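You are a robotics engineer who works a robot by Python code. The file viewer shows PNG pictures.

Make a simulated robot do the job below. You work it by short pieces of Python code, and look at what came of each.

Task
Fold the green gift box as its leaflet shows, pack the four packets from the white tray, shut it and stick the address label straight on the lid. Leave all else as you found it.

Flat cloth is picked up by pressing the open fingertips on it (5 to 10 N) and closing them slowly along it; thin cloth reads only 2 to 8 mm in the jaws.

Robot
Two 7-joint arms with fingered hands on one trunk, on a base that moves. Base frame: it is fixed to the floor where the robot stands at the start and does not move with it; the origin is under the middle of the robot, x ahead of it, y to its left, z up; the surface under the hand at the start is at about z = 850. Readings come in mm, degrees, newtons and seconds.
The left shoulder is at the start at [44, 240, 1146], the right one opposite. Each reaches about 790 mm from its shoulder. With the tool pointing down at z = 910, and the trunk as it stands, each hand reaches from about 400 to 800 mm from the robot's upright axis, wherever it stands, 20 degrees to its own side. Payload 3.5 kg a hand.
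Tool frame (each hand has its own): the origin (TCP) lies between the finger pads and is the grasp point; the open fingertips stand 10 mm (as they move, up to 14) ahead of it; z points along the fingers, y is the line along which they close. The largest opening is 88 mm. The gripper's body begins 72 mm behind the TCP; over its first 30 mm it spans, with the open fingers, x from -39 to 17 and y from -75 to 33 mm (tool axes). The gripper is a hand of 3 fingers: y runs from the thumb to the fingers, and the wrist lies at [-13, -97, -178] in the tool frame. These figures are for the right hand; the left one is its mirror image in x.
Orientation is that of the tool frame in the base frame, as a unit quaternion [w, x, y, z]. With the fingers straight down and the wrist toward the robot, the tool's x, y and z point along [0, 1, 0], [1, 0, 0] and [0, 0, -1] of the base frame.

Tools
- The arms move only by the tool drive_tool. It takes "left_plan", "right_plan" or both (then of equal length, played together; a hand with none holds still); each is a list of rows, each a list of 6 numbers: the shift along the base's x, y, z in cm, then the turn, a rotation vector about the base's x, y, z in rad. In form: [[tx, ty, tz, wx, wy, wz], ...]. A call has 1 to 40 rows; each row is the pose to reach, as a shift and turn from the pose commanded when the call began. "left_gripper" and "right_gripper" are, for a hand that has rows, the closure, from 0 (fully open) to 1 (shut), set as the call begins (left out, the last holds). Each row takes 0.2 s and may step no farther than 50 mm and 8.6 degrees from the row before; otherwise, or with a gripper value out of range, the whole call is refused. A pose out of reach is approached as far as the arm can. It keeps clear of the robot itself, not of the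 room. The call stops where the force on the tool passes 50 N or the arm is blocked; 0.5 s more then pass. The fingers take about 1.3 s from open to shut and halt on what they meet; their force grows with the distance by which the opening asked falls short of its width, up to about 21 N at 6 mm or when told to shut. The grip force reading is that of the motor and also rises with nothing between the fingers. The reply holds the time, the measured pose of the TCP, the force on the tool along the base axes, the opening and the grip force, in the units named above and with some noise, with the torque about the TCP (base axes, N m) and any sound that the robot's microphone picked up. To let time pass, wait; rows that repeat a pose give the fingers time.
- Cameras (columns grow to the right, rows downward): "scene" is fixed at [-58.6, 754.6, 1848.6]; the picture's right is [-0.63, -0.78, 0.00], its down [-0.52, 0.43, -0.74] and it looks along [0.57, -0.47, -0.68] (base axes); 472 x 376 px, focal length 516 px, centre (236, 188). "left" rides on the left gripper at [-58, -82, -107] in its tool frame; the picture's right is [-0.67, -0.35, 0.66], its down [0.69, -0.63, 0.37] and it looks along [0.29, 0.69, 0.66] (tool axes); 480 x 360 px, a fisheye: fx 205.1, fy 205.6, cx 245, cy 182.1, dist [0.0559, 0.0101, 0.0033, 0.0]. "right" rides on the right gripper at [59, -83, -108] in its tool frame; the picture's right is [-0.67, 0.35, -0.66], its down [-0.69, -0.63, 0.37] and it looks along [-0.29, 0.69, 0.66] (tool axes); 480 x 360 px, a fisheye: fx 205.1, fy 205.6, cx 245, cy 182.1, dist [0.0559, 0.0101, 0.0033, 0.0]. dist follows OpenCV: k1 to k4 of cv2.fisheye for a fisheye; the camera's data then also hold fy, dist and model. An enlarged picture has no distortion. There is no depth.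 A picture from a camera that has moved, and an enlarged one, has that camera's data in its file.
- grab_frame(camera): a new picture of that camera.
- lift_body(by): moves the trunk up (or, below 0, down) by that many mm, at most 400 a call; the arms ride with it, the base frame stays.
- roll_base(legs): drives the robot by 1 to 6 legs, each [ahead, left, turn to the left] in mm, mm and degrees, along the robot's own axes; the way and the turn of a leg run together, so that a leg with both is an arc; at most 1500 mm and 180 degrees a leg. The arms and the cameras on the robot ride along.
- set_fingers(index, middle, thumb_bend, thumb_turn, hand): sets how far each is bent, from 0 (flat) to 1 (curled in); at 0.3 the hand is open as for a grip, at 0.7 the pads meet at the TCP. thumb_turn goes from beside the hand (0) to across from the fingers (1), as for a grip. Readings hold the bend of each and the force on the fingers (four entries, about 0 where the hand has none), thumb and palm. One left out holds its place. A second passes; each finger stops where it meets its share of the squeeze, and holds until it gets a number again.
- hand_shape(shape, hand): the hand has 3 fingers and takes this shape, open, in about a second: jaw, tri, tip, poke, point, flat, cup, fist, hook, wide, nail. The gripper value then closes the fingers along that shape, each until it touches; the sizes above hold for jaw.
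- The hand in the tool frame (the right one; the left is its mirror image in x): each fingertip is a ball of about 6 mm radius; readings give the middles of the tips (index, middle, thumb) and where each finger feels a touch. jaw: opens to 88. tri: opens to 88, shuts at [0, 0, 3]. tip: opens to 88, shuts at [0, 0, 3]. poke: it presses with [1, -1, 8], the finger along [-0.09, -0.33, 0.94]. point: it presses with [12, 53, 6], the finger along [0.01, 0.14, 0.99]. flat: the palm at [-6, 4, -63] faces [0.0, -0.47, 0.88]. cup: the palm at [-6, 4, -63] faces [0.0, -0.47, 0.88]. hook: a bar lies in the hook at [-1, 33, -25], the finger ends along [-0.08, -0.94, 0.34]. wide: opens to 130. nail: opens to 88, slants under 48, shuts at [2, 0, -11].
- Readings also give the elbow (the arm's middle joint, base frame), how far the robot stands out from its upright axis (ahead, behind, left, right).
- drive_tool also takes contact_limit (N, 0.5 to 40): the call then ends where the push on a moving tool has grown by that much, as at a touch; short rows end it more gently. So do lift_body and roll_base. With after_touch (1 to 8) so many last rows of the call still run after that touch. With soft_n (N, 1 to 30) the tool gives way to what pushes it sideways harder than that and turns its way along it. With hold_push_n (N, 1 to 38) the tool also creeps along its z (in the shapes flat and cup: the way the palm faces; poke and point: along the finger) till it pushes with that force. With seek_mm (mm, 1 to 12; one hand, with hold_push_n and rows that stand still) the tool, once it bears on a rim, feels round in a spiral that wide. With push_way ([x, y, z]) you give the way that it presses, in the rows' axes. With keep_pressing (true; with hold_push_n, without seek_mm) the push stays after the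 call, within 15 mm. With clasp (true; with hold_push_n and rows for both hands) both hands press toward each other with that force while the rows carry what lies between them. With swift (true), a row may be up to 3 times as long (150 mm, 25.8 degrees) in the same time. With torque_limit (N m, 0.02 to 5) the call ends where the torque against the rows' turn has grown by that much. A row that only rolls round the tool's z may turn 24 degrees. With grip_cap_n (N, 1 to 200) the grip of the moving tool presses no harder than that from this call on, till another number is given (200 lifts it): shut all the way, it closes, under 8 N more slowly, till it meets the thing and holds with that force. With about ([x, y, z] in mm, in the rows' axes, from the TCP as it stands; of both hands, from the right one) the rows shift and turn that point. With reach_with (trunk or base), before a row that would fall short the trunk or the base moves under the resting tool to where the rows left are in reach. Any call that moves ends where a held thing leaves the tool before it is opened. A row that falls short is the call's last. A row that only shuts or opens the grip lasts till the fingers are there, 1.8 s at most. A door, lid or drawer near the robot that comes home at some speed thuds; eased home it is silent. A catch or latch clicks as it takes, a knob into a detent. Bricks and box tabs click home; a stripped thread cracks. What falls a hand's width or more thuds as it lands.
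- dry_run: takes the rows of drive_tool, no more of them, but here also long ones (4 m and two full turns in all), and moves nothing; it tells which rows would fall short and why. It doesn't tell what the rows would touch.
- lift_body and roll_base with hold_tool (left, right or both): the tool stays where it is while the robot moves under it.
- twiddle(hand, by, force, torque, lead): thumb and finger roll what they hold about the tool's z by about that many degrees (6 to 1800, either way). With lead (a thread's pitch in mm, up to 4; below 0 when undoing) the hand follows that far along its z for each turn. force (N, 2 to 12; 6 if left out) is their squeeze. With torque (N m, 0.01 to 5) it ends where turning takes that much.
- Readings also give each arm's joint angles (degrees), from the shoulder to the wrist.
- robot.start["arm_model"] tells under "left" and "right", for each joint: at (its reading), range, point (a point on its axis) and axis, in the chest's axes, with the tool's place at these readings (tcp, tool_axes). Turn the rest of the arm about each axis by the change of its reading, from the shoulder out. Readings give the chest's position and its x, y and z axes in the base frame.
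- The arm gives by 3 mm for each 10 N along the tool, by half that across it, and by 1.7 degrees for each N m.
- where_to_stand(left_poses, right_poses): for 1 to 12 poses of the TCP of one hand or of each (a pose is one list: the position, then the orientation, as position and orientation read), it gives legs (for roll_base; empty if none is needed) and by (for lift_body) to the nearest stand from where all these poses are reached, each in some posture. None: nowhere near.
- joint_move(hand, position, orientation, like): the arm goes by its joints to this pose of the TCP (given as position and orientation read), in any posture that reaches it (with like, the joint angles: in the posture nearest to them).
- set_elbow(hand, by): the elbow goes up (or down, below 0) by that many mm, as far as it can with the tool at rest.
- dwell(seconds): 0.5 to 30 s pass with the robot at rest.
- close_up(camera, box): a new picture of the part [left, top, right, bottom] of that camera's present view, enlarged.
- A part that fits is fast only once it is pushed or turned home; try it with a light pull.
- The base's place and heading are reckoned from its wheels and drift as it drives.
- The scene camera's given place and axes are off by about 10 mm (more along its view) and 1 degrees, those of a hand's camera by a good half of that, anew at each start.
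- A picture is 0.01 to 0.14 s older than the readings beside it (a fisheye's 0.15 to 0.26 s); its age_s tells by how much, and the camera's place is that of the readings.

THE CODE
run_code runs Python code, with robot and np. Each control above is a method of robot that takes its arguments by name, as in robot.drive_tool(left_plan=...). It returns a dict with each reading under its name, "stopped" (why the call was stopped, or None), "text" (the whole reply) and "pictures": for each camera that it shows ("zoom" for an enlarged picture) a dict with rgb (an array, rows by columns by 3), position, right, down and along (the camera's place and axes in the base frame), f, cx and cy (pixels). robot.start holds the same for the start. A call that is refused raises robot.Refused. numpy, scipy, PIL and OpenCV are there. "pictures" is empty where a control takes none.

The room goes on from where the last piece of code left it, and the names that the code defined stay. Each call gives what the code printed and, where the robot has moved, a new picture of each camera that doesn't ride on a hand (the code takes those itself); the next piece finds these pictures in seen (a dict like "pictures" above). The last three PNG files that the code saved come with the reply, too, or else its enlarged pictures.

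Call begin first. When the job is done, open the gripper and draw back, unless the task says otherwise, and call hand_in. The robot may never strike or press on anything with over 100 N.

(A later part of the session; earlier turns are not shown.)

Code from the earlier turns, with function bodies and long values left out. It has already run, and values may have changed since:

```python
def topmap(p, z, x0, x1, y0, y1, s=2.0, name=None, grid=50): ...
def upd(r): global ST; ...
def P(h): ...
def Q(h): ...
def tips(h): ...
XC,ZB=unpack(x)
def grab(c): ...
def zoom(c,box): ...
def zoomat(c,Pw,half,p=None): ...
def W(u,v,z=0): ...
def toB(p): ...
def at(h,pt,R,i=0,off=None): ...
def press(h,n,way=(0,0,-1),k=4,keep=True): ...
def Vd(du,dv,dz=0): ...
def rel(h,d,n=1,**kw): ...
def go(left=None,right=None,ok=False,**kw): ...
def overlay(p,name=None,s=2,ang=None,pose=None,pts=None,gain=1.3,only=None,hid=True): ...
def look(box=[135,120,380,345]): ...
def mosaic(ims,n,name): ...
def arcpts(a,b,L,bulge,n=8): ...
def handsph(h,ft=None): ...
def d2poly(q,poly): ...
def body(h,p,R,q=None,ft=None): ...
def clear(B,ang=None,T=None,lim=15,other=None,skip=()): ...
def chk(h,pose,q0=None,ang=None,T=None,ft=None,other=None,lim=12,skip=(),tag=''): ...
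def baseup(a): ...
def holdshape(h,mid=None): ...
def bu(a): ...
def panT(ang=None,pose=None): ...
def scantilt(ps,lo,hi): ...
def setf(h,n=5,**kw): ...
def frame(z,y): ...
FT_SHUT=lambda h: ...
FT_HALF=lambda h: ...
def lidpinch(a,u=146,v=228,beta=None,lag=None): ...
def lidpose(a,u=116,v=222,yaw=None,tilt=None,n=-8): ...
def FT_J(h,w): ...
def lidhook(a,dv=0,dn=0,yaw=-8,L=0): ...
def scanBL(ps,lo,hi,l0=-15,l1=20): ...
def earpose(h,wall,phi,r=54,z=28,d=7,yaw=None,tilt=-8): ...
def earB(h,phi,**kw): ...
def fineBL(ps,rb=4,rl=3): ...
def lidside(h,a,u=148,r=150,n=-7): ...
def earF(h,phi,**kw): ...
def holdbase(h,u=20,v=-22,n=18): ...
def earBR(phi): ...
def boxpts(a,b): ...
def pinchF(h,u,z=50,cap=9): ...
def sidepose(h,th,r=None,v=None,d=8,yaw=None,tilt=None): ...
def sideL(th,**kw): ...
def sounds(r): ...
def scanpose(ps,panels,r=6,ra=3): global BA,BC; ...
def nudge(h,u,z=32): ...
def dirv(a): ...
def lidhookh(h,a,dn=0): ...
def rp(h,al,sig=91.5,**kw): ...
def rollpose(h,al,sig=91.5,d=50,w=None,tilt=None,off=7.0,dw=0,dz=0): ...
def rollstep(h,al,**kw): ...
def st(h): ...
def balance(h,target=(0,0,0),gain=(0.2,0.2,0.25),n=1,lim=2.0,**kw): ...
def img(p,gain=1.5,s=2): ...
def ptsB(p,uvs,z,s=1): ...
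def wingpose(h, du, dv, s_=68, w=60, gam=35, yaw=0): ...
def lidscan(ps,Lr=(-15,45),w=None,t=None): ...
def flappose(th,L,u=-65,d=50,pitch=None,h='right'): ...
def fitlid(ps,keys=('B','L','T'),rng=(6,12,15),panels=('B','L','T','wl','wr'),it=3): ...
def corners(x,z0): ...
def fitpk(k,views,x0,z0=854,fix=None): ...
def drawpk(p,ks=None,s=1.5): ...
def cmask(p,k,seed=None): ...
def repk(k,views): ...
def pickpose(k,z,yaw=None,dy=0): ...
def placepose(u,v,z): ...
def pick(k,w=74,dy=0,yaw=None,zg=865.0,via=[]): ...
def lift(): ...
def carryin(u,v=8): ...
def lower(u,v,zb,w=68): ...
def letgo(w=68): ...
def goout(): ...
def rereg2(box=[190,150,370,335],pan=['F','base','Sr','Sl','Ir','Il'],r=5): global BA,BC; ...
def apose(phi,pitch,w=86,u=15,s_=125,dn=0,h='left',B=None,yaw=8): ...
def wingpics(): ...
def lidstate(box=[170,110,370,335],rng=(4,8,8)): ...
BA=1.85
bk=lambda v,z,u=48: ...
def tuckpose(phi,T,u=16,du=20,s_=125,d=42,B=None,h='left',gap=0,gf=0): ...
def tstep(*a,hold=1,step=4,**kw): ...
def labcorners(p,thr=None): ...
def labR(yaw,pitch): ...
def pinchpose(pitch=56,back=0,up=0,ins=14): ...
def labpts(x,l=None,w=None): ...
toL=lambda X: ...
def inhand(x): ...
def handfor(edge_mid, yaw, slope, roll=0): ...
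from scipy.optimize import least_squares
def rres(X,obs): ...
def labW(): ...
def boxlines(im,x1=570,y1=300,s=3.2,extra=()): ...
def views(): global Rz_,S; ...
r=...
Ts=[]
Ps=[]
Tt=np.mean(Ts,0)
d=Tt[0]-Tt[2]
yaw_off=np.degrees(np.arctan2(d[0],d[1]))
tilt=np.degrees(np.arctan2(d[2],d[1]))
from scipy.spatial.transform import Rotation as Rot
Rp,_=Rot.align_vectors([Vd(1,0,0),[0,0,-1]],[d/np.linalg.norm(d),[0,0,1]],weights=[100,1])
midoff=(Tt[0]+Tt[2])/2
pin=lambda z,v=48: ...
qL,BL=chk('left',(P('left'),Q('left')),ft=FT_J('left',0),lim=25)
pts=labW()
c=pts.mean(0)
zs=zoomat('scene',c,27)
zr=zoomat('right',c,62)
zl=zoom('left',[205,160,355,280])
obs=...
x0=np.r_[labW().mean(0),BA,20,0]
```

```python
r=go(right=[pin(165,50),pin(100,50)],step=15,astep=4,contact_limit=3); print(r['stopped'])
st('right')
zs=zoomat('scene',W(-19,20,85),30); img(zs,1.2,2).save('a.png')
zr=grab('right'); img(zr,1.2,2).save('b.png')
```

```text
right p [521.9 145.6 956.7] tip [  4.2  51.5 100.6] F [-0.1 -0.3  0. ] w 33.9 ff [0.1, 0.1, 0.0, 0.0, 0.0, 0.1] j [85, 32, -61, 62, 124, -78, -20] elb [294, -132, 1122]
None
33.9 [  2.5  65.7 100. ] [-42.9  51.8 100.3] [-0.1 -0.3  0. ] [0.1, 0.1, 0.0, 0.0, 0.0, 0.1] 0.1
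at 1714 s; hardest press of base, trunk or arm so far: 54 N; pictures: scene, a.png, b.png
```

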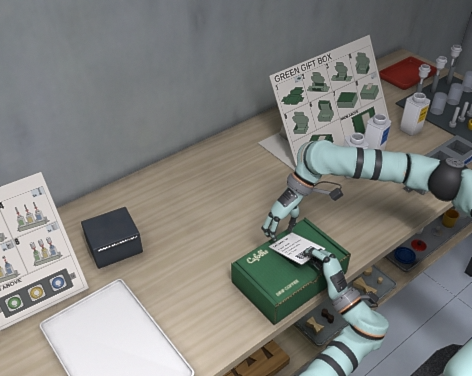

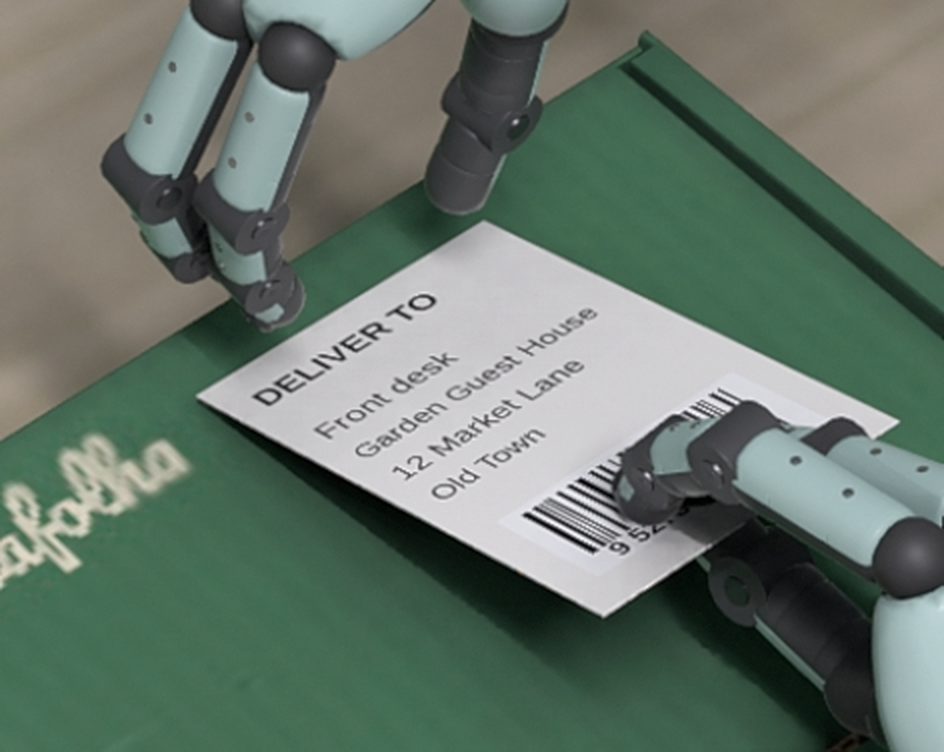

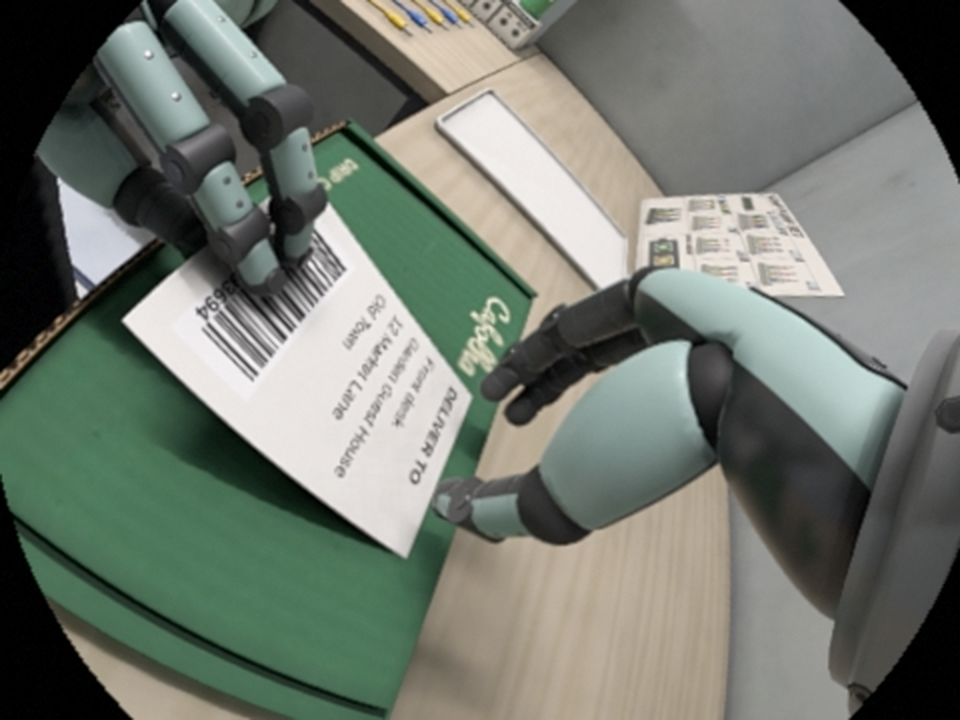

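```python
r=rel('right',Vd(0,-2.5,-8),2,contact_limit=2); print(r['stopped'])
r=rel('right',(0,0,-14),14,contact_limit=1.5); print(r['stopped']); sounds(r)
st('right'); st('left')
zs=zoomat('scene',W(-19,20,85),30); img(zs,1.2,2).save('a.png')
zr=zoomat('right',W(-19,15,85),110); img(zr,1.2,2).save('b.png')
```

```text
None
stopped in row 11 (right hand): the force on the tool changed by as much as was asked; the commanded pose now lies on the row's line, as far along as the tool got
33.8 [ 3.4 61.3 84. ] [-42.   47.4  84.3] [0.5 0.2 0.1] [0.2, 0.1, 0.0, 0.0, 0.1, 0.0] 0.1
0.0 [-10.3 -35.1 109. ] [-19.1 -37.6 102.6] [-0.3 -0.6  1. ] [5.5, 2.5, 0.0, 0.0, 7.8, 0.0] 9.6
at 1717 s; hardest press of base, trunk or arm so far: 54 N; pictures: scene, a.png, b.png
```

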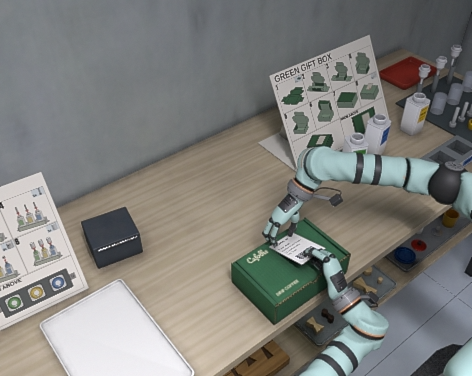

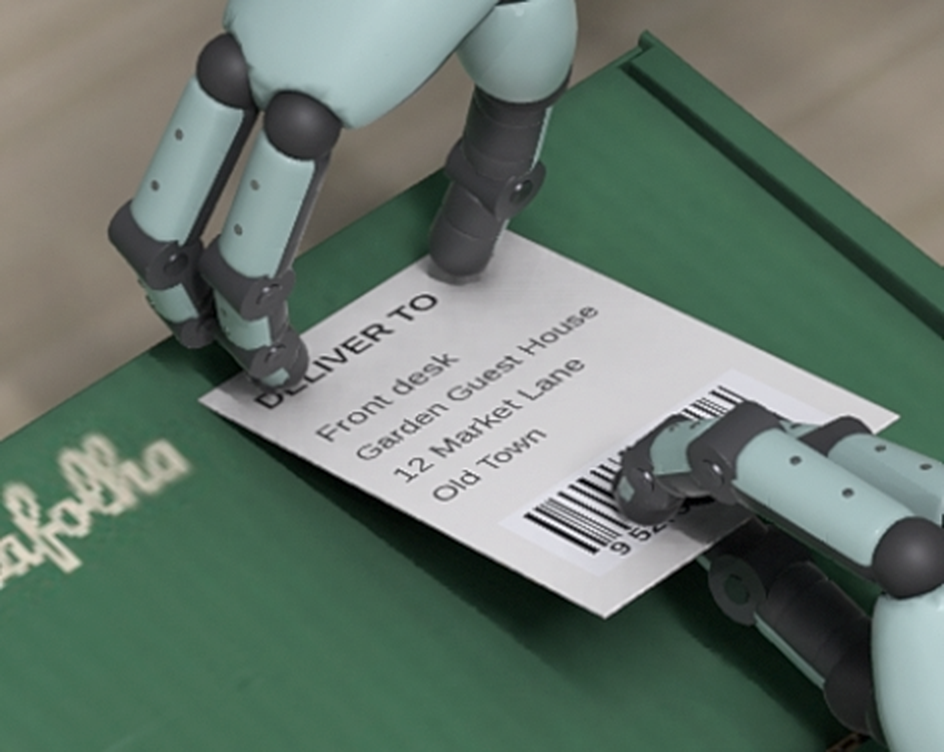

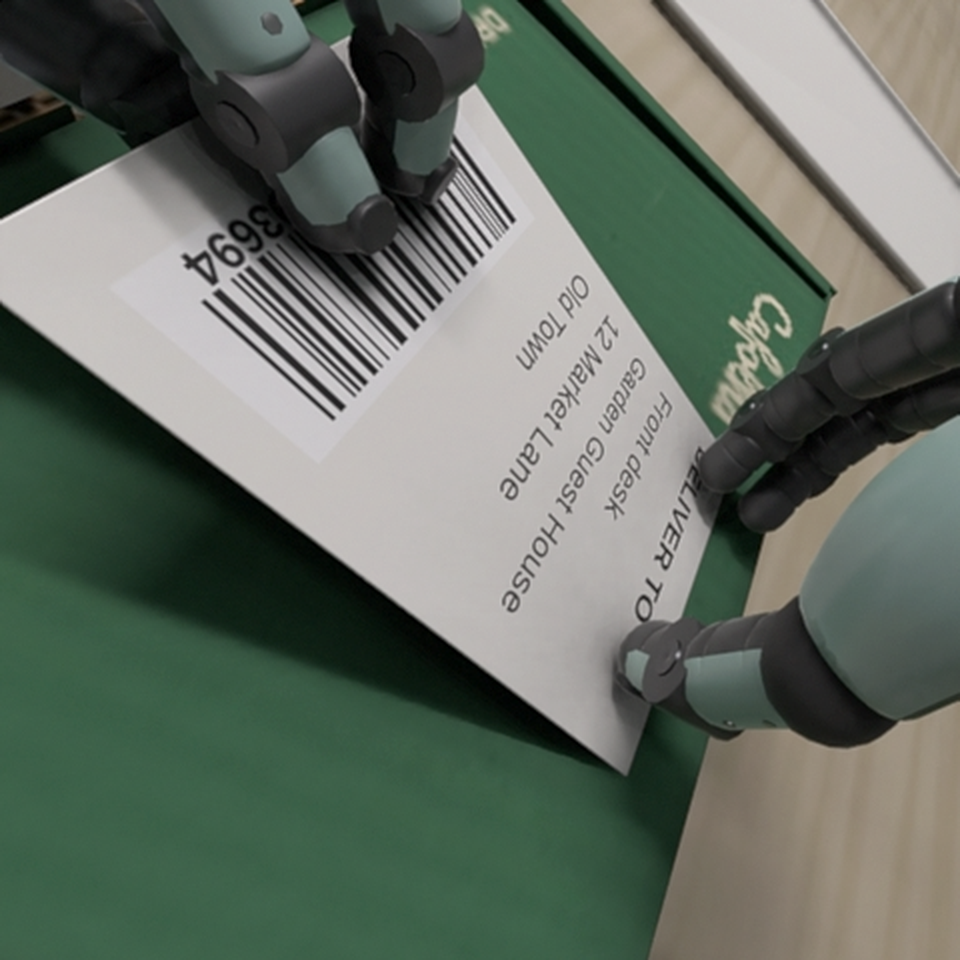

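```python
r=press('right',3,k=8)
st('right'); st('left')
def v2():
    global zs,zr
    zs=zoomat('scene',W(-19,5,85),32); img(zs,1.2,2).save('a.png')
    zr=zoomat('right',W(-19,5,80),120); img(zr,1.2,2).save('b.png')
v2()
```

```text
right p [517.4 146.1 940.3] tip [ 4.6 47.1 84.2] F [0.6 0.3 4.4] w 33.7 ff [1.5, 0.0, 0.0, 0.0, 2.3, 0.1] j [83, 32, -61, 62, 123, -76, -21] elb [292, -132, 1109]
33.7 [ 2.9 61.3 83.6] [-42.5  47.3  83.9] [0.6 0.3 4.4] [1.5, 0.0, 0.0, 0.0, 2.3, 0.1] 0.0
0.0 [-10.2 -35.3 108.9] [-19.  -37.8 102.5] [-0.1 -0.6 -0.3] [5.3, 2.3, 0.1, 0.1, 8.2, 0.0] 10.0
at 1719 s; hardest press of base, trunk or arm so far: 54 N; pictures: scene, a.png, b.png
```

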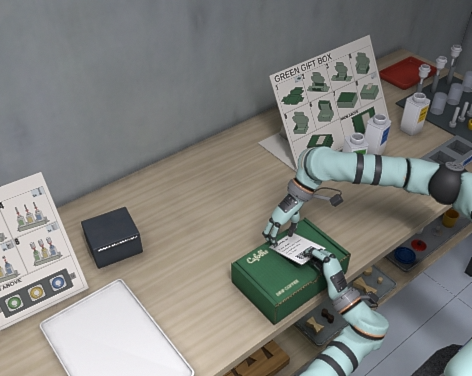

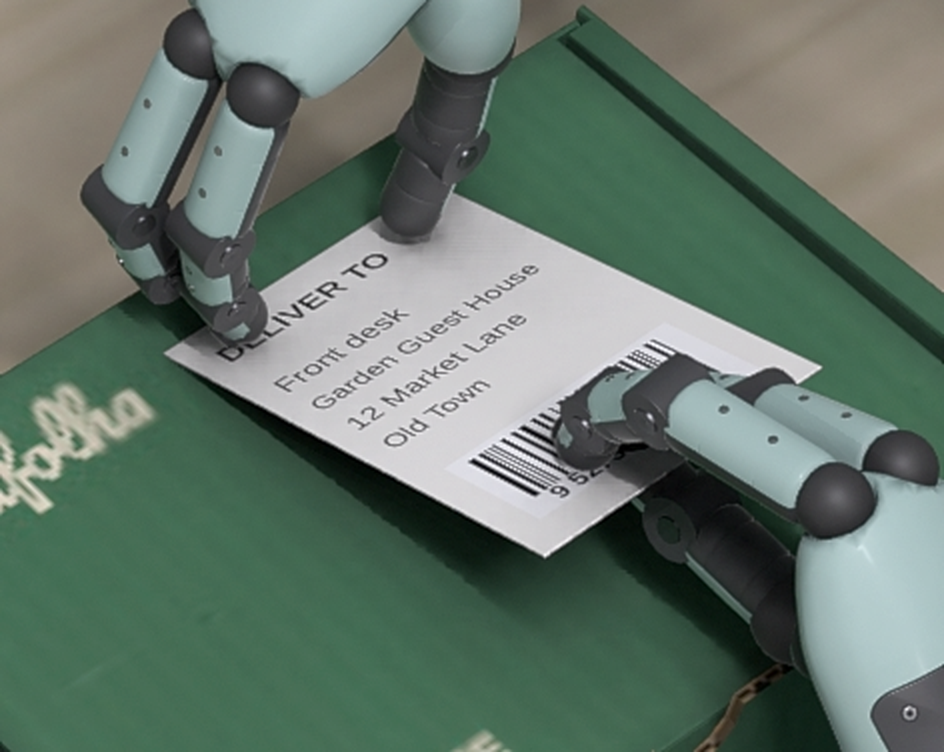

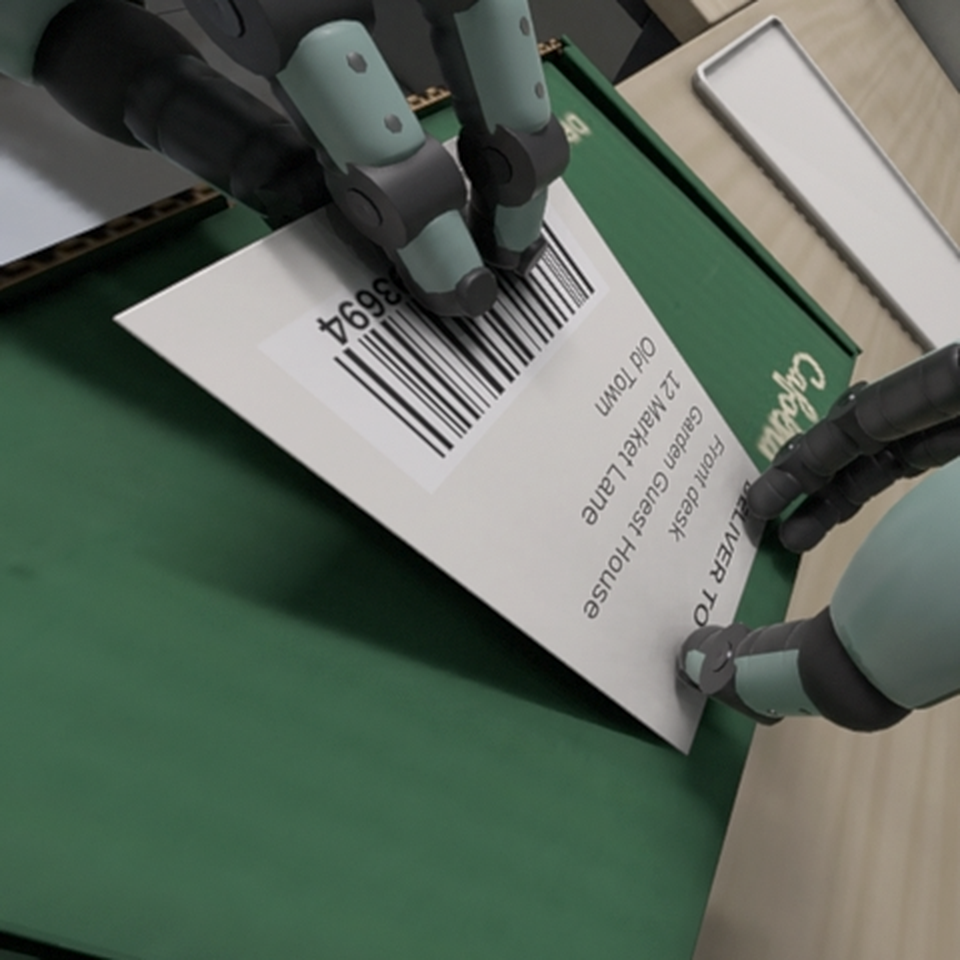

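```python
r=robot.dwell(seconds=0.5); upd(r); print(r['text'][:1800])
print({k:v for k,v in r.items() if 'bend' in k})
```

```text
time_s: 1719.9
left_position: [429.3, 146.8, 959.5]
left_orientation: [0.446, 0.559, 0.555, 0.425]
left_force: [-0.6, 0.4, -1.2]
left_mean force: [-0.48, -0.48, -0.15]
left_ft_torque: [0.03, 0.02, -0.04]
left_grip_width: 0.0
left_grasp_force: 9.8
left_shape: jaw
left_bend: [0.71, 0.71, 0.7, 1.0]
left_finger forces: [5.4, 2.4, 0.0, 0.0, 8.3, 0.0]
left_fingertips: [[-6.1, 3.0, 2.4], [9.4, 3.5, 2.2], [0.7, -3.5, 1.4]]
left_touch: [[-6.4, -1.3, 2.0], [8.1, -0.7, 2.1], [-0.1, -1.8, 1.4]]
left_joint angles: [44.9, 19.6, -71.1, 102.7, -42.2, -99.6, 122.0]
left_elbow: [181.7, 447.6, 918.4]
right_position: [517.6, 146.1, 940.3]
right_orientation: [-0.001, 0.066, 0.998, -0.004]
right_force: [2.2, 0.3, 4.3]
right_mean force: [1.55, -0.36, 3.84]
right_still pressing with: 3
right_ft_torque: [0.05, 0.02, -0.01]
right_grip_width: 33.7
right_grasp_force: 0.1
right_shape: jaw
right_bend: [0.54, 0.55, 0.55, 1.0]
right_finger forces: [2.2, 0.0, 0.0, 0.0, 1.3, 0.0]
right_fingertips: [[6.1, 23.0, 3.3], [-9.0, 23.0, 3.2], [-0.3, -23.7, 3.3]]
right_touch: [[9.9, 23.8, 9.8], -, [3.4, -27.2, 9.7]]
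right_joint angles: [83.1, 31.9, -60.7, 62.4, 122.6, -76.2, -21.1]
right_elbow: [292.2, -132.4, 1109.3]
trunk travel left (down, up): [-227.0, 228.0]
robot x, y, heading: [-74.2, 162.0, -0.5]
stands out: [648.0, 255.0, 339.0, 364.0]
chest position: [-59.1, 160.8, 1150.0]
chest axes: [[0.99, -0.0034, -0.1409], [0.0034, 1.0, 0.0002], [0.1409, -0.0007, 0.99]]
hardest press of base, trunk or arm so far: 54 N
stops so far: 1
{'left_bend': [0.71, 0.71, 0.7, 1.0], 'right_bend': [0.54, 0.55, 0.55, 1.0]}
at 1720 s; hardest press of base, trunk or arm so far: 54 N; pictures: scene
```

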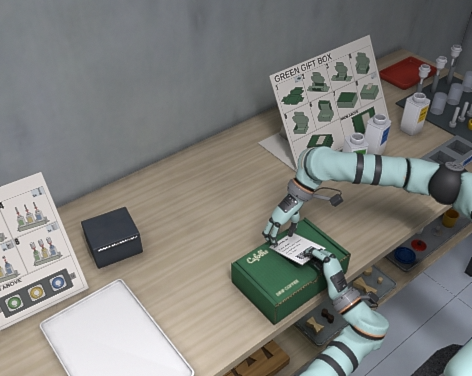

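```python
r=upd(robot.set_fingers(index=0.56,middle=0.56,hand='left')); sounds(r); print(r['stopped'],r['left_bend'],r['left_fingertips'],r.get('right_still pressing with'))
st('left'); st('right'); v2()
```

```text
None [0.6, 0.6, 0.71, 1.0] [[-6.4, 13.2, 5.5], [9.1, 18.8, 2.7], [-0.2, -5.1, 2.3]] 3
4.7 [-10.3 -30.2 123.1] [-20.  -36.4 100.2] [-0.2  0.5 -0.2] [0.1, 0.1, 0.0, 0.1, 0.3, 0.0] 0.6
33.5 [ 3.4 61.  83.8] [-41.4  46.8  84.5] [ 0.8 -0.   2.2] [1.1, 0.0, 0.1, 0.0, 1.3, 0.0] 0.1
at 1721 s; hardest press of base, trunk or arm so far: 54 N; pictures: scene, a.png, b.png
```

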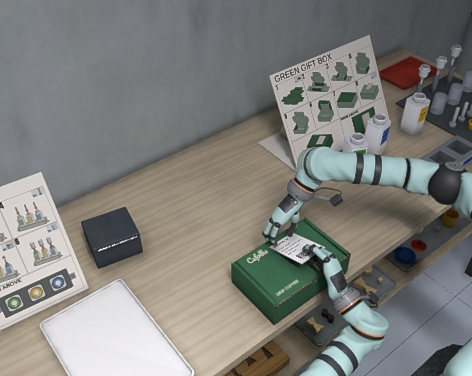

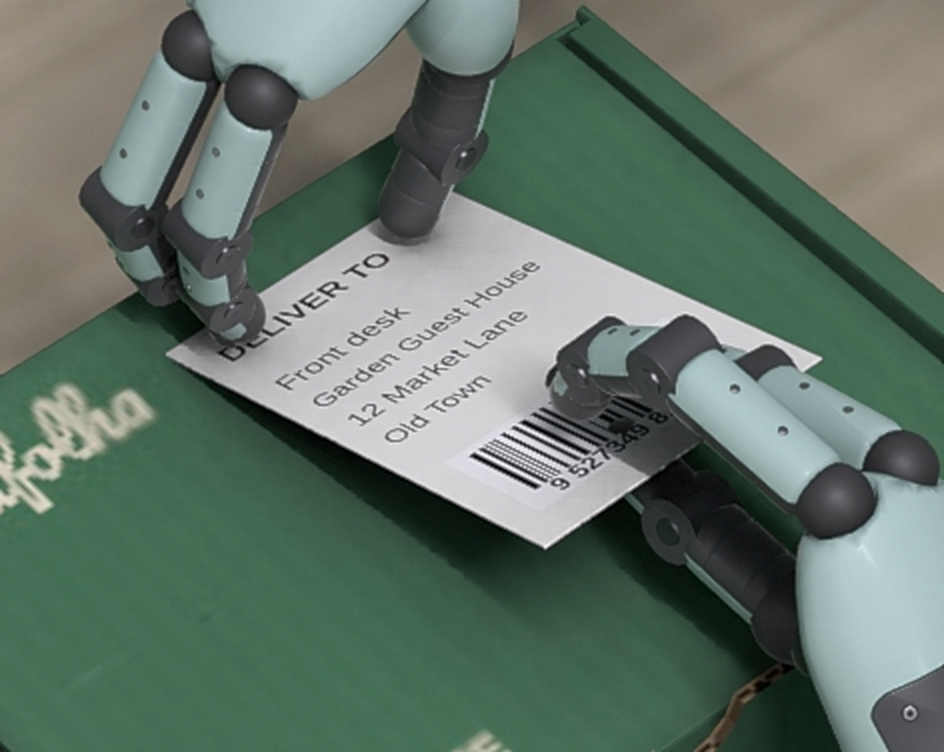

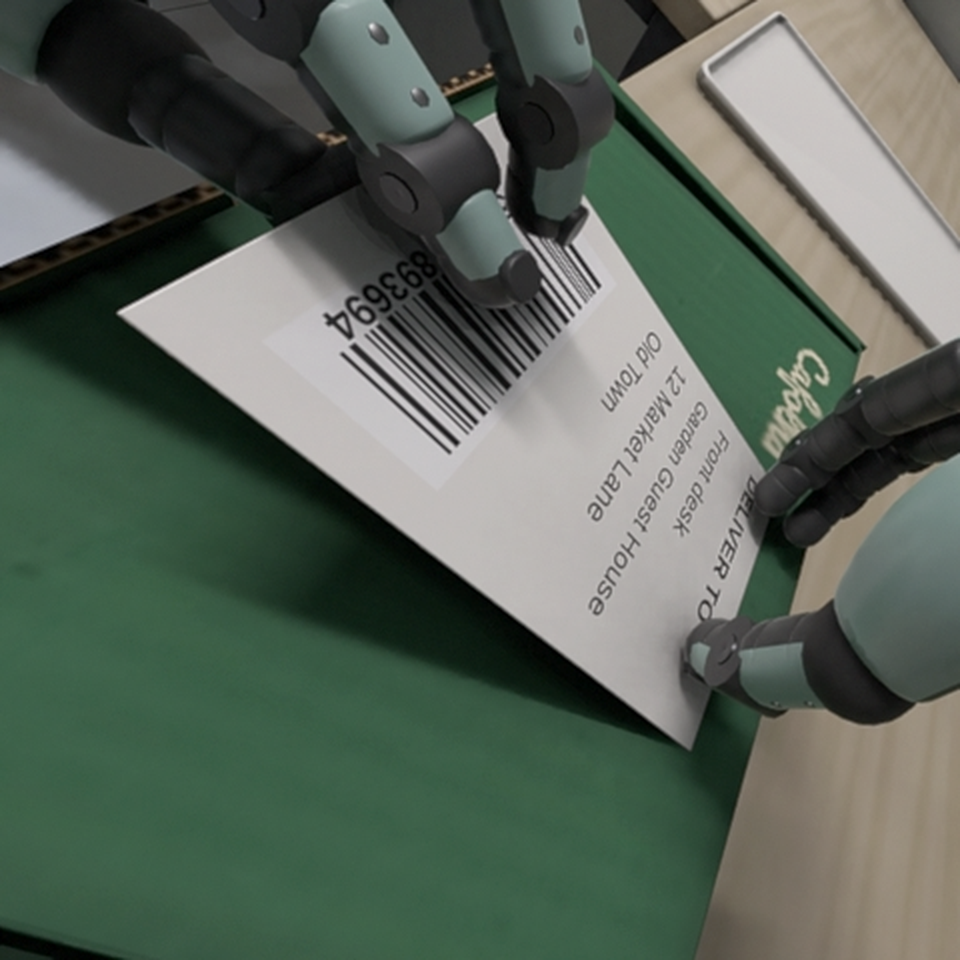

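```python
r=upd(robot.dwell(seconds=0.5)); ftL=np.array(r['left_fingertips']); print(ftL, r['left_touch'])
th=ftL[2]; T0=P('left')+Q('left').apply(th); print(toB(T0)); Q0=Q('left')
_,BR=chk('right',(P('right'),Q('right')),ft=Tt,lim=0)
def thp(dp,v,z): 
    R=Rot.from_rotvec(np.radians(dp)*Vd(1,0,0))*Q0
    return at('left',W(toB(T0)[0],v,z),R,off=th)
for dp,v,z in[(0,-36.4,100),(15,-38,94),(25,-40,89),(30,-42,86),(35,-44,84),(35,-70,84),(35,-90,90)]:
    po=thp(dp,v,z); chk('left',po,ft=ftL,other=BR,lim=22,tag=f'{dp},{v},{z} {po[1].apply([0,0,1]).round(2)}')
```

```text
[[-7.3 18.   4.7]
 [ 9.5 19.4  3.8]
 [-0.2 -5.1  2.3]] [None, None, [0.1, -0.6, 2.7]]
[-20.14 -36.61 100.32]
 right [83, 31, -61, 61, 123, -76, -22] e0 elb [293, -129, 1111] 
0,-36.4,100 [ 0.97 -0.03 -0.24] left [45, 20, -71, 102, -42, -99, 123] e0 elb [184, 446, 920] thumb/F:7 thumb/L:8 thumb/T:8 thumbtip/L:22
15,-38,94 [ 0.87 -0.03 -0.48] left [44, 19, -65, 110, -26, -98, 110] e0 elb [179, 444, 916] thumb/F:11 thumb/L:11 thumb/T:12 thumbtip/L:16
25,-40,89 [ 0.78 -0.03 -0.63] left [42, 17, -60, 113, -15, -99, 102] e0 elb [176, 436, 911] thumb/L:9 thumbtip/L:11 thumb/F:12 thumb/T:12
30,-42,86 [ 0.72 -0.03 -0.69] left [42, 16, -57, 114, -9, -101, 99] e0 elb [173, 430, 908] thumb/L:7 thumbtip/L:8 thumb/F:11 thumb/T:11
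35,-44,84 [ 0.66 -0.03 -0.75] left [41, 14, -54, 115, -3, -103, 95] e0 elb [171, 422, 906] thumb/L:6 thumbtip/L:6 thumb/F:10 thumb/T:10 indextip/L:19 middletip/L:21
35,-70,84 [ 0.66 -0.03 -0.75] left [38, 13, -55, 119, -5, -106, 95] e0 elb [155, 420, 895] thumbtip/F:6 thumbtip/L:6 thumbtip/T:6 thumb/F:7 thumb/L:8 thumb/T:8 indextip/L:19 middletip/L:21
35,-90,90 [ 0.66 -0.03 -0.75] left [36, 12, -56, 122, -6, -109, 93] e0 elb [143, 416, 887] thumbtip/F:16 thumbtip/L:18 thumbtip/T:18
at 1722 s; hardest press of base, trunk or arm so far: 54 N; pictures: scene
```

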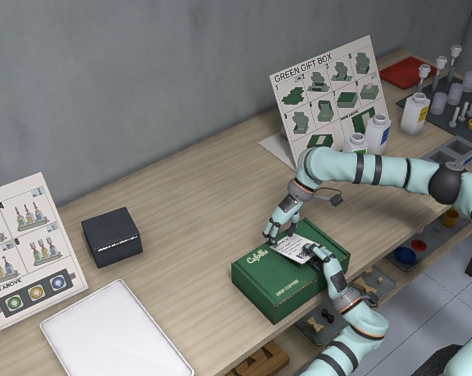

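```python
r=go(left=[thp(15,-38,94),thp(25,-40,89),thp(29,-42,86.5)],step=1.5,astep=1.3,contact_limit=3,hold=2); print(r['stopped'],r.get('right_still pressing with'))
st('left'); st('right'); v2()
```

```text
left p [427.3 147.2 945.8] tip [-24.9 -23.  104.1] F [-0.4  0.1 -0.4] w 11.7 ff [0.0, 0.1, 0.0, 0.1, 0.4, 0.1] j [42, 16, -58, 115, -10, -101, 99] elb [172, 433, 911]
None 3
11.7 [ -9.7 -24.4 104. ] [-19.7 -42.2  87.2] [-0.4  0.1 -0.4] [0.0, 0.1, 0.0, 0.1, 0.4, 0.1] 0.1
34.6 [ 3.6 60.8 81.7] [-42.5  46.9  82.7] [-1.   0.4  2.2] [1.4, 0.0, 0.1, 0.0, 0.5, 0.0] 0.1
at 1727 s; hardest press of base, trunk or arm so far: 54 N; pictures: scene, a.png, b.png
```

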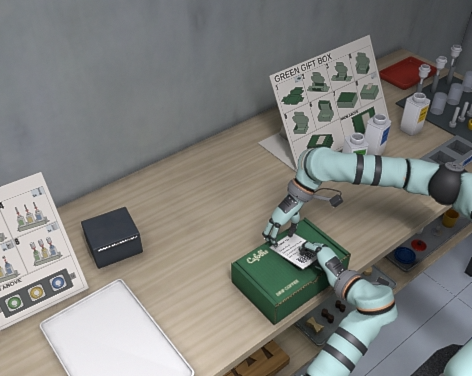

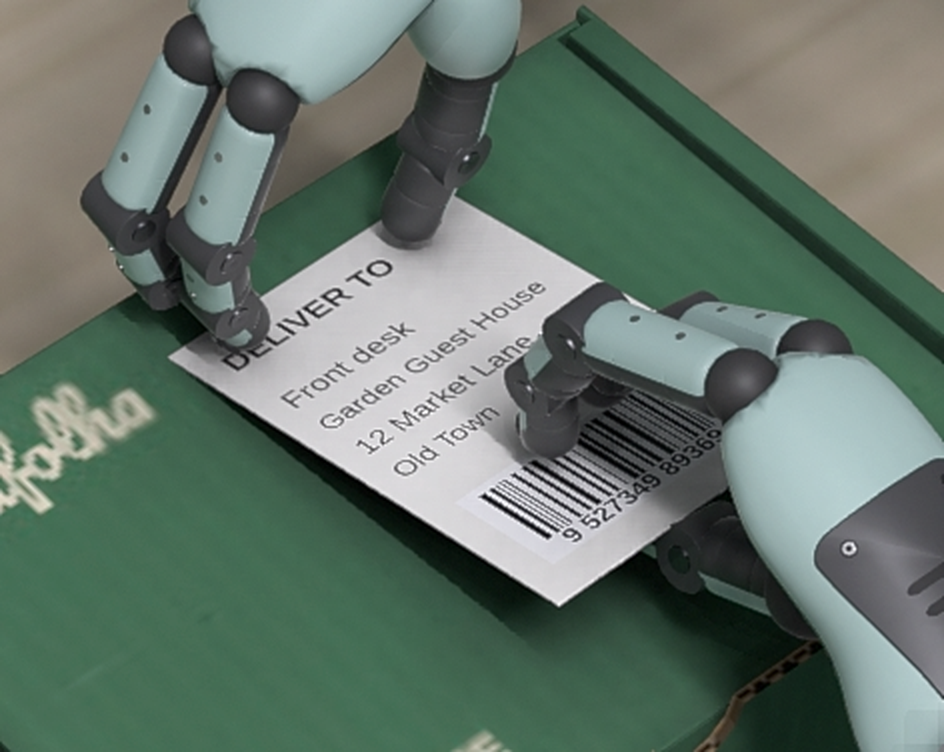

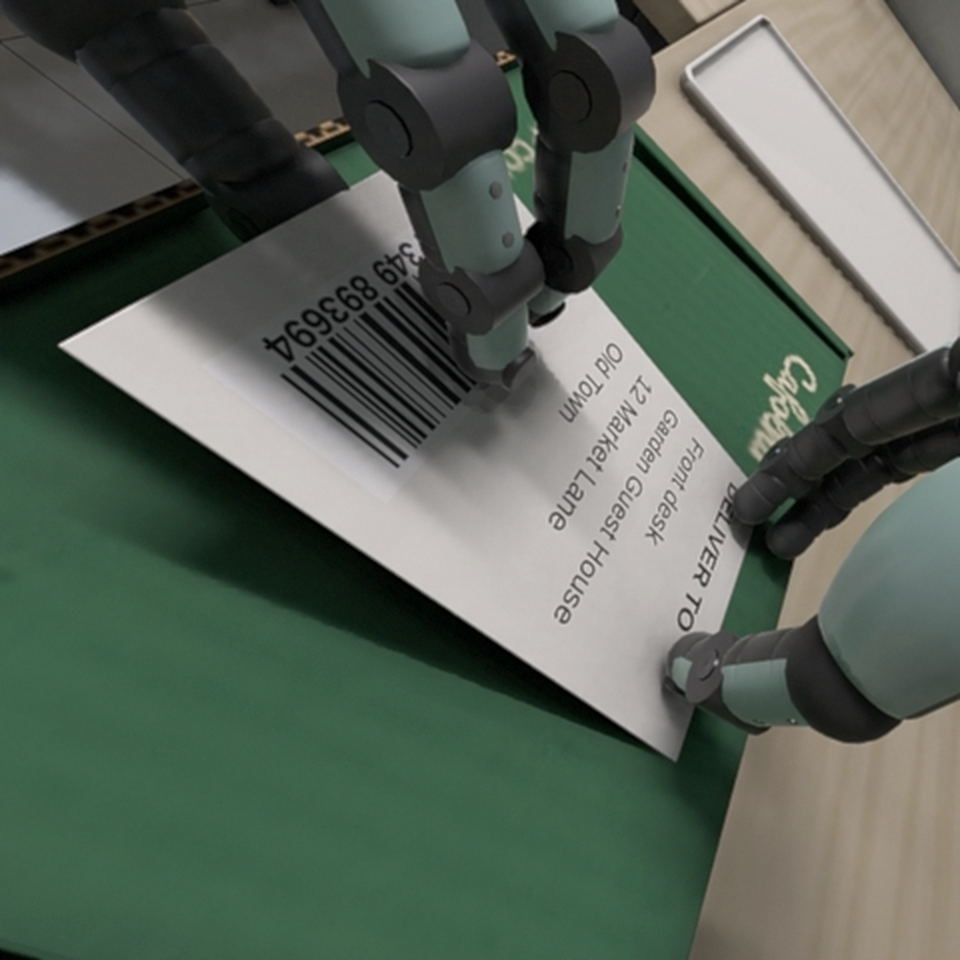

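```python
obs=[(zs,{2:(558,606),3:(167,357)}),(zr,{0:(677,762),1:(57,345)})]
x0=np.r_[W(-19,0,85),BA,11,0]
s=least_squares(lambda x:np.r_[rres(labpts(x),obs),0.5*(toB(labpts(x)[0])[2]-74.5),0.5*(toB(labpts(x)[3])[2]-74.5)],x0)
print(toB(s.x[:3]).round(1),(s.x[3]-BA).round(2),s.x[4:].round(1),s.fun.round(1))
print(np.array([toB(x) for x in labpts(s.x)]).round(1))
S=zoom('scene',[222,205,360,315]); boxlines(topmap(S,ZB+73,370,570,30,300,s=3.2,grid=0)).save('a.png')
```

```text
[-19.7   0.8  86.6] 0.54 [13.3  0.6] [ 0.  -0.1  0.1  0.4  0.   0.2 -0.3  0.3 -0.1 -0.2 -0.   0.1 -0.6 -0.3]
[[-56.8  56.5  73.2]
 [-57.8 -54.3  99.3]
 [ 17.4 -54.8 100. ]
 [ 18.4  56.   73.9]]
at 1727 s; hardest press of base, trunk or arm so far: 54 N; pictures: a.png
```

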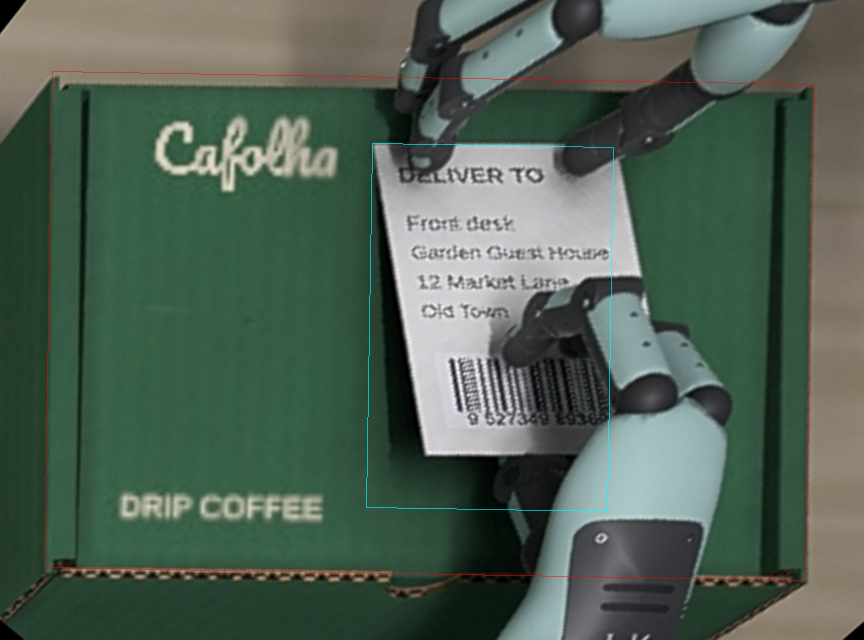

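```python
r=rel('left',Vd(0,-12,-1.5),20,contact_limit=3); sounds(r); print(r['stopped'],r.get('right_still pressing with'))
st('left'); st('right'); v2()
```

```text
None 3
11.5 [-11.5 -36.3 100.6] [-21.5 -54.1  83.8] [-0.4 -0.3 -0.1] [0.0, 0.0, 0.1, 0.1, 0.2, 0.1] 0.2
35.6 [ 3.4 61.1 80.8] [-42.7  47.2  81.8] [0.1 0.1 1.4] [0.8, 0.0, 0.0, 0.0, 0.7, 0.0] 0.1
at 1732 s; hardest press of base, trunk or arm so far: 54 N; pictures: scene, a.png, b.png
```

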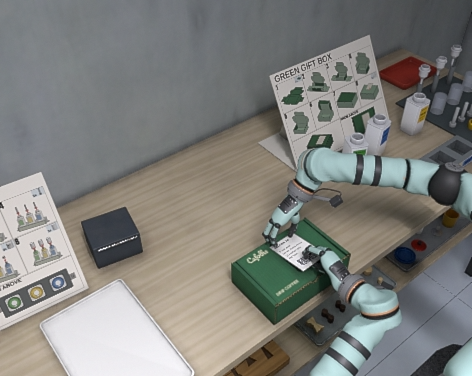

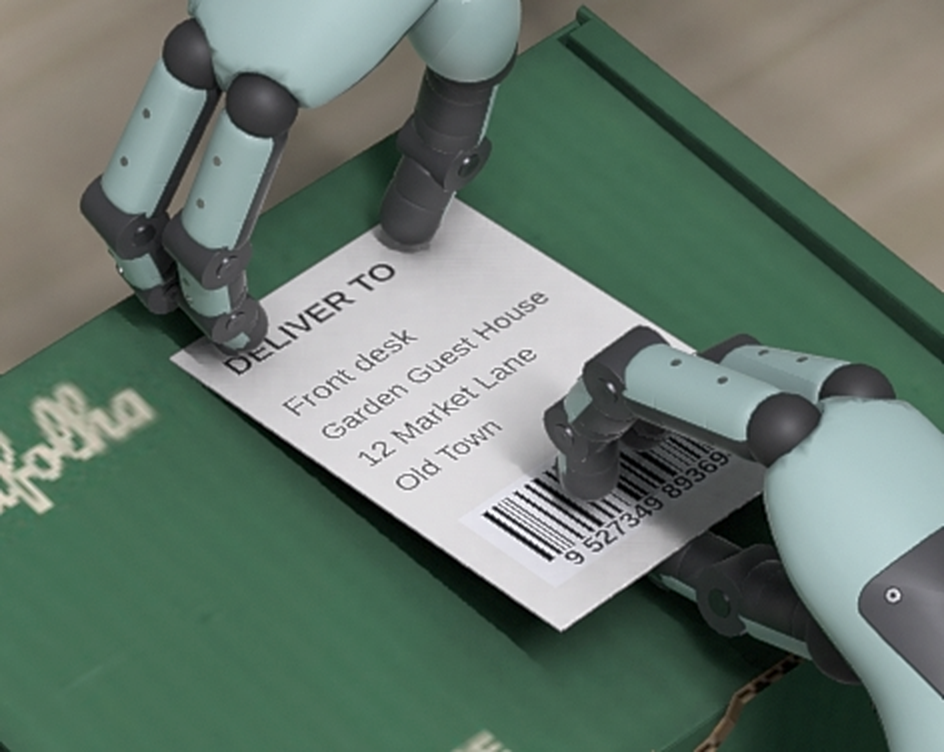

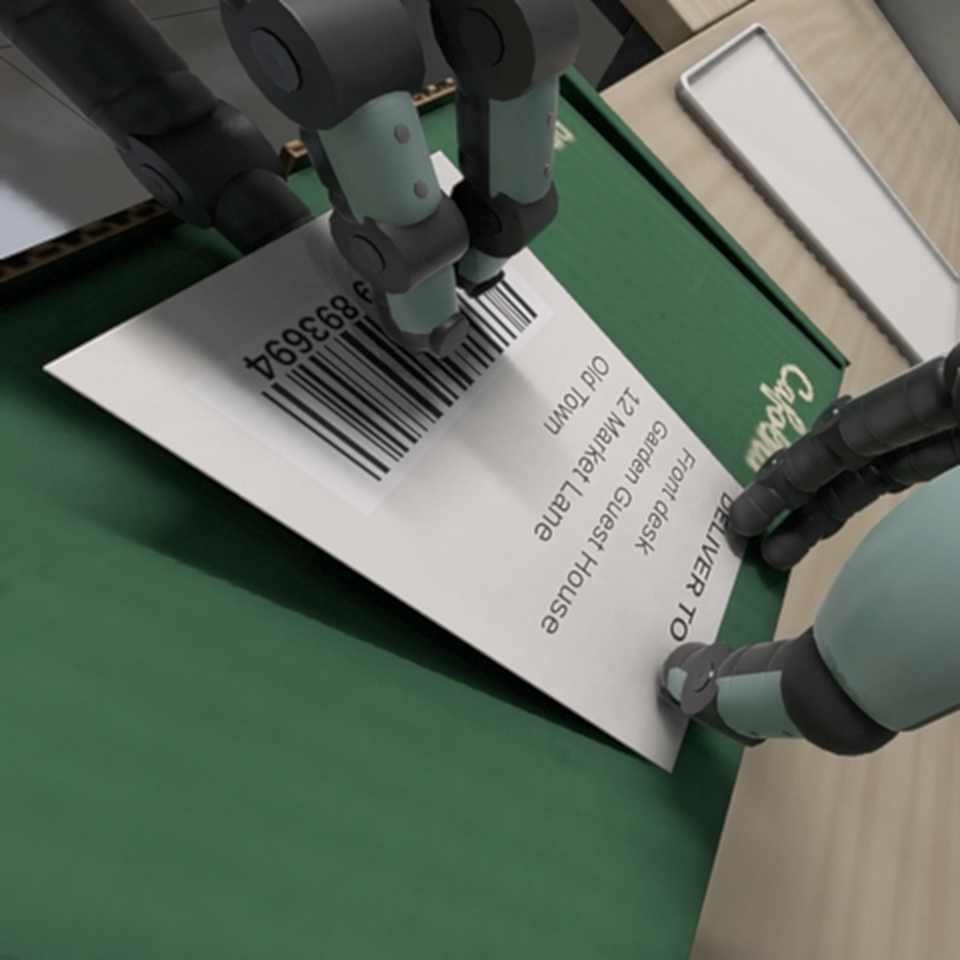

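```python
obs=[(zs,{2:(560,630),3:(169,358)}),(zr,{0:(672,772),1:(43,368),2:(443,151)})]
s=least_squares(lambda x:np.r_[rres(labpts(x),obs),0.5*(toB(labpts(x)[0])[2]-74),0.5*(toB(labpts(x)[3])[2]-74)],x0)
print(toB(s.x[:3]).round(1),(s.x[3]-BA).round(2),s.x[4:].round(1),s.fun.round(1))
print(np.array([toB(x) for x in labpts(s.x)]).round(1))
if abs(s.x[3]-BA)<1.3:
    upd(robot.dwell(seconds=1.0))
    r=rel('left',Vd(0,-6,-1),15,contact_limit=3); sounds(r); print(r['stopped'],r.get('right_still pressing with'))
    st('left'); st('right'); v2()
```

```text
[-20.    0.4  82.9] 0.38 [10.2  0.5] [-0.2 -0.2  0.   0.3  0.2  0.1 -0.   0.5  0.1 -0.2 -0.   0.1 -0.2 -0.3 -0.3 -0.8 -0.5]
[[-57.3  56.6  72.4]
 [-58.  -55.4  92.6]
 [ 17.2 -55.7  93.3]
 [ 17.9  56.2  73.1]]
None 3
11.9 [-10.2 -42.  100.2] [-20.2 -59.8  83.4] [-0.2 -0.8  0.3] [0.0, 0.0, 0.1, 0.0, 0.3, 0.0] 0.3
34.1 [ 5.3 60.5 81.3] [-39.7  46.1  82.4] [ 0.6 -0.2  2.2] [0.0, 0.0, 0.0, 0.0, 2.6, 0.1] 0.0
at 1737 s; hardest press of base, trunk or arm so far: 54 N; pictures: scene, a.png, b.png
```

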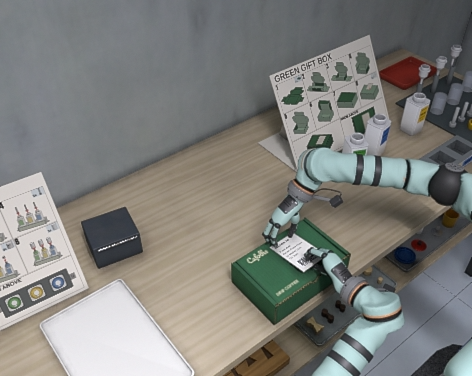

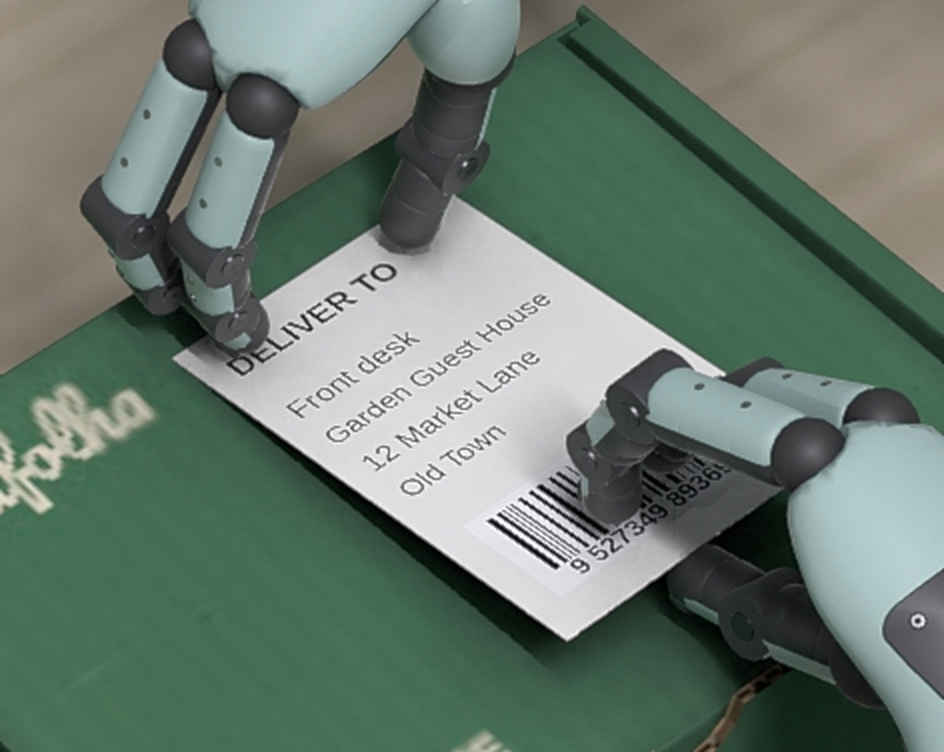

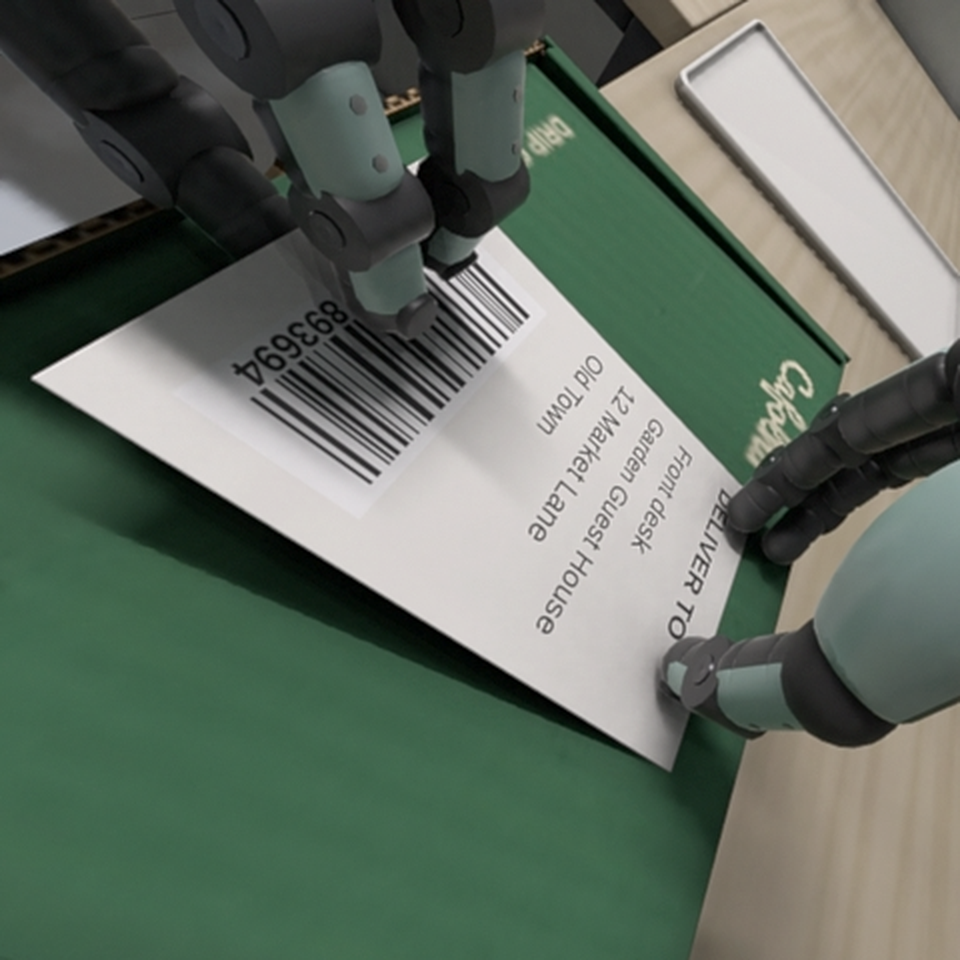

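```python
obs=[(zs,{2:(567,641),3:(172,357)}),(zr,{0:(671,771),1:(31,378)})]
s=least_squares(lambda x:np.r_[rres(labpts(x),obs),0.5*(toB(labpts(x)[0])[2]-74),0.5*(toB(labpts(x)[3])[2]-74)],x0)
print(toB(s.x[:3]).round(1),(s.x[3]-BA).round(2),s.x[4:].round(1),s.fun.round(1))
print(np.array([toB(x) for x in labpts(s.x)]).round(1))
du=float(np.clip(np.radians(s.x[3]-BA)*105,-2,2)); print('du',du)
r=rel('left',Vd(du,0,0),4,contact_limit=3)
r=rel('left',Vd(0,-8,0),16,contact_limit=3); sounds(r); print(r['stopped'],r.get('right_still pressing with'))
upd(robot.dwell(seconds=1.0))
st('left'); st('right'); v2()
```

```text
[-20.7  -0.5  81.6] 0.67 [8.6 0.9] [-0.  -0.1  0.1  0.4 -0.   0.2 -0.3  0.4 -0.1 -0.2 -0.1  0.  -0.8 -0.2]
[[-57.6  56.1  72.5]
 [-59.  -56.4  89.5]
 [ 16.2 -57.1  90.7]
 [ 17.5  55.4  73.7]]
du 1.235345874901691
None 3
11.4 [ -9.1 -48.9 101.8] [-18.5 -67.4  83.1] [-0.1  0.6  0.5] [0.0, 0.0, 0.0, 0.0, 0.0, 0.0] 0.2
34.5 [ 2.6 62.4 80. ] [-40.6  48.5  81.2] [0.3 0.2 1.6] [0.0, 1.5, 0.0, 0.1, 0.1, 0.0] 0.1
at 1743 s; hardest press of base, trunk or arm so far: 54 N; pictures: scene, a.png, b.png
```

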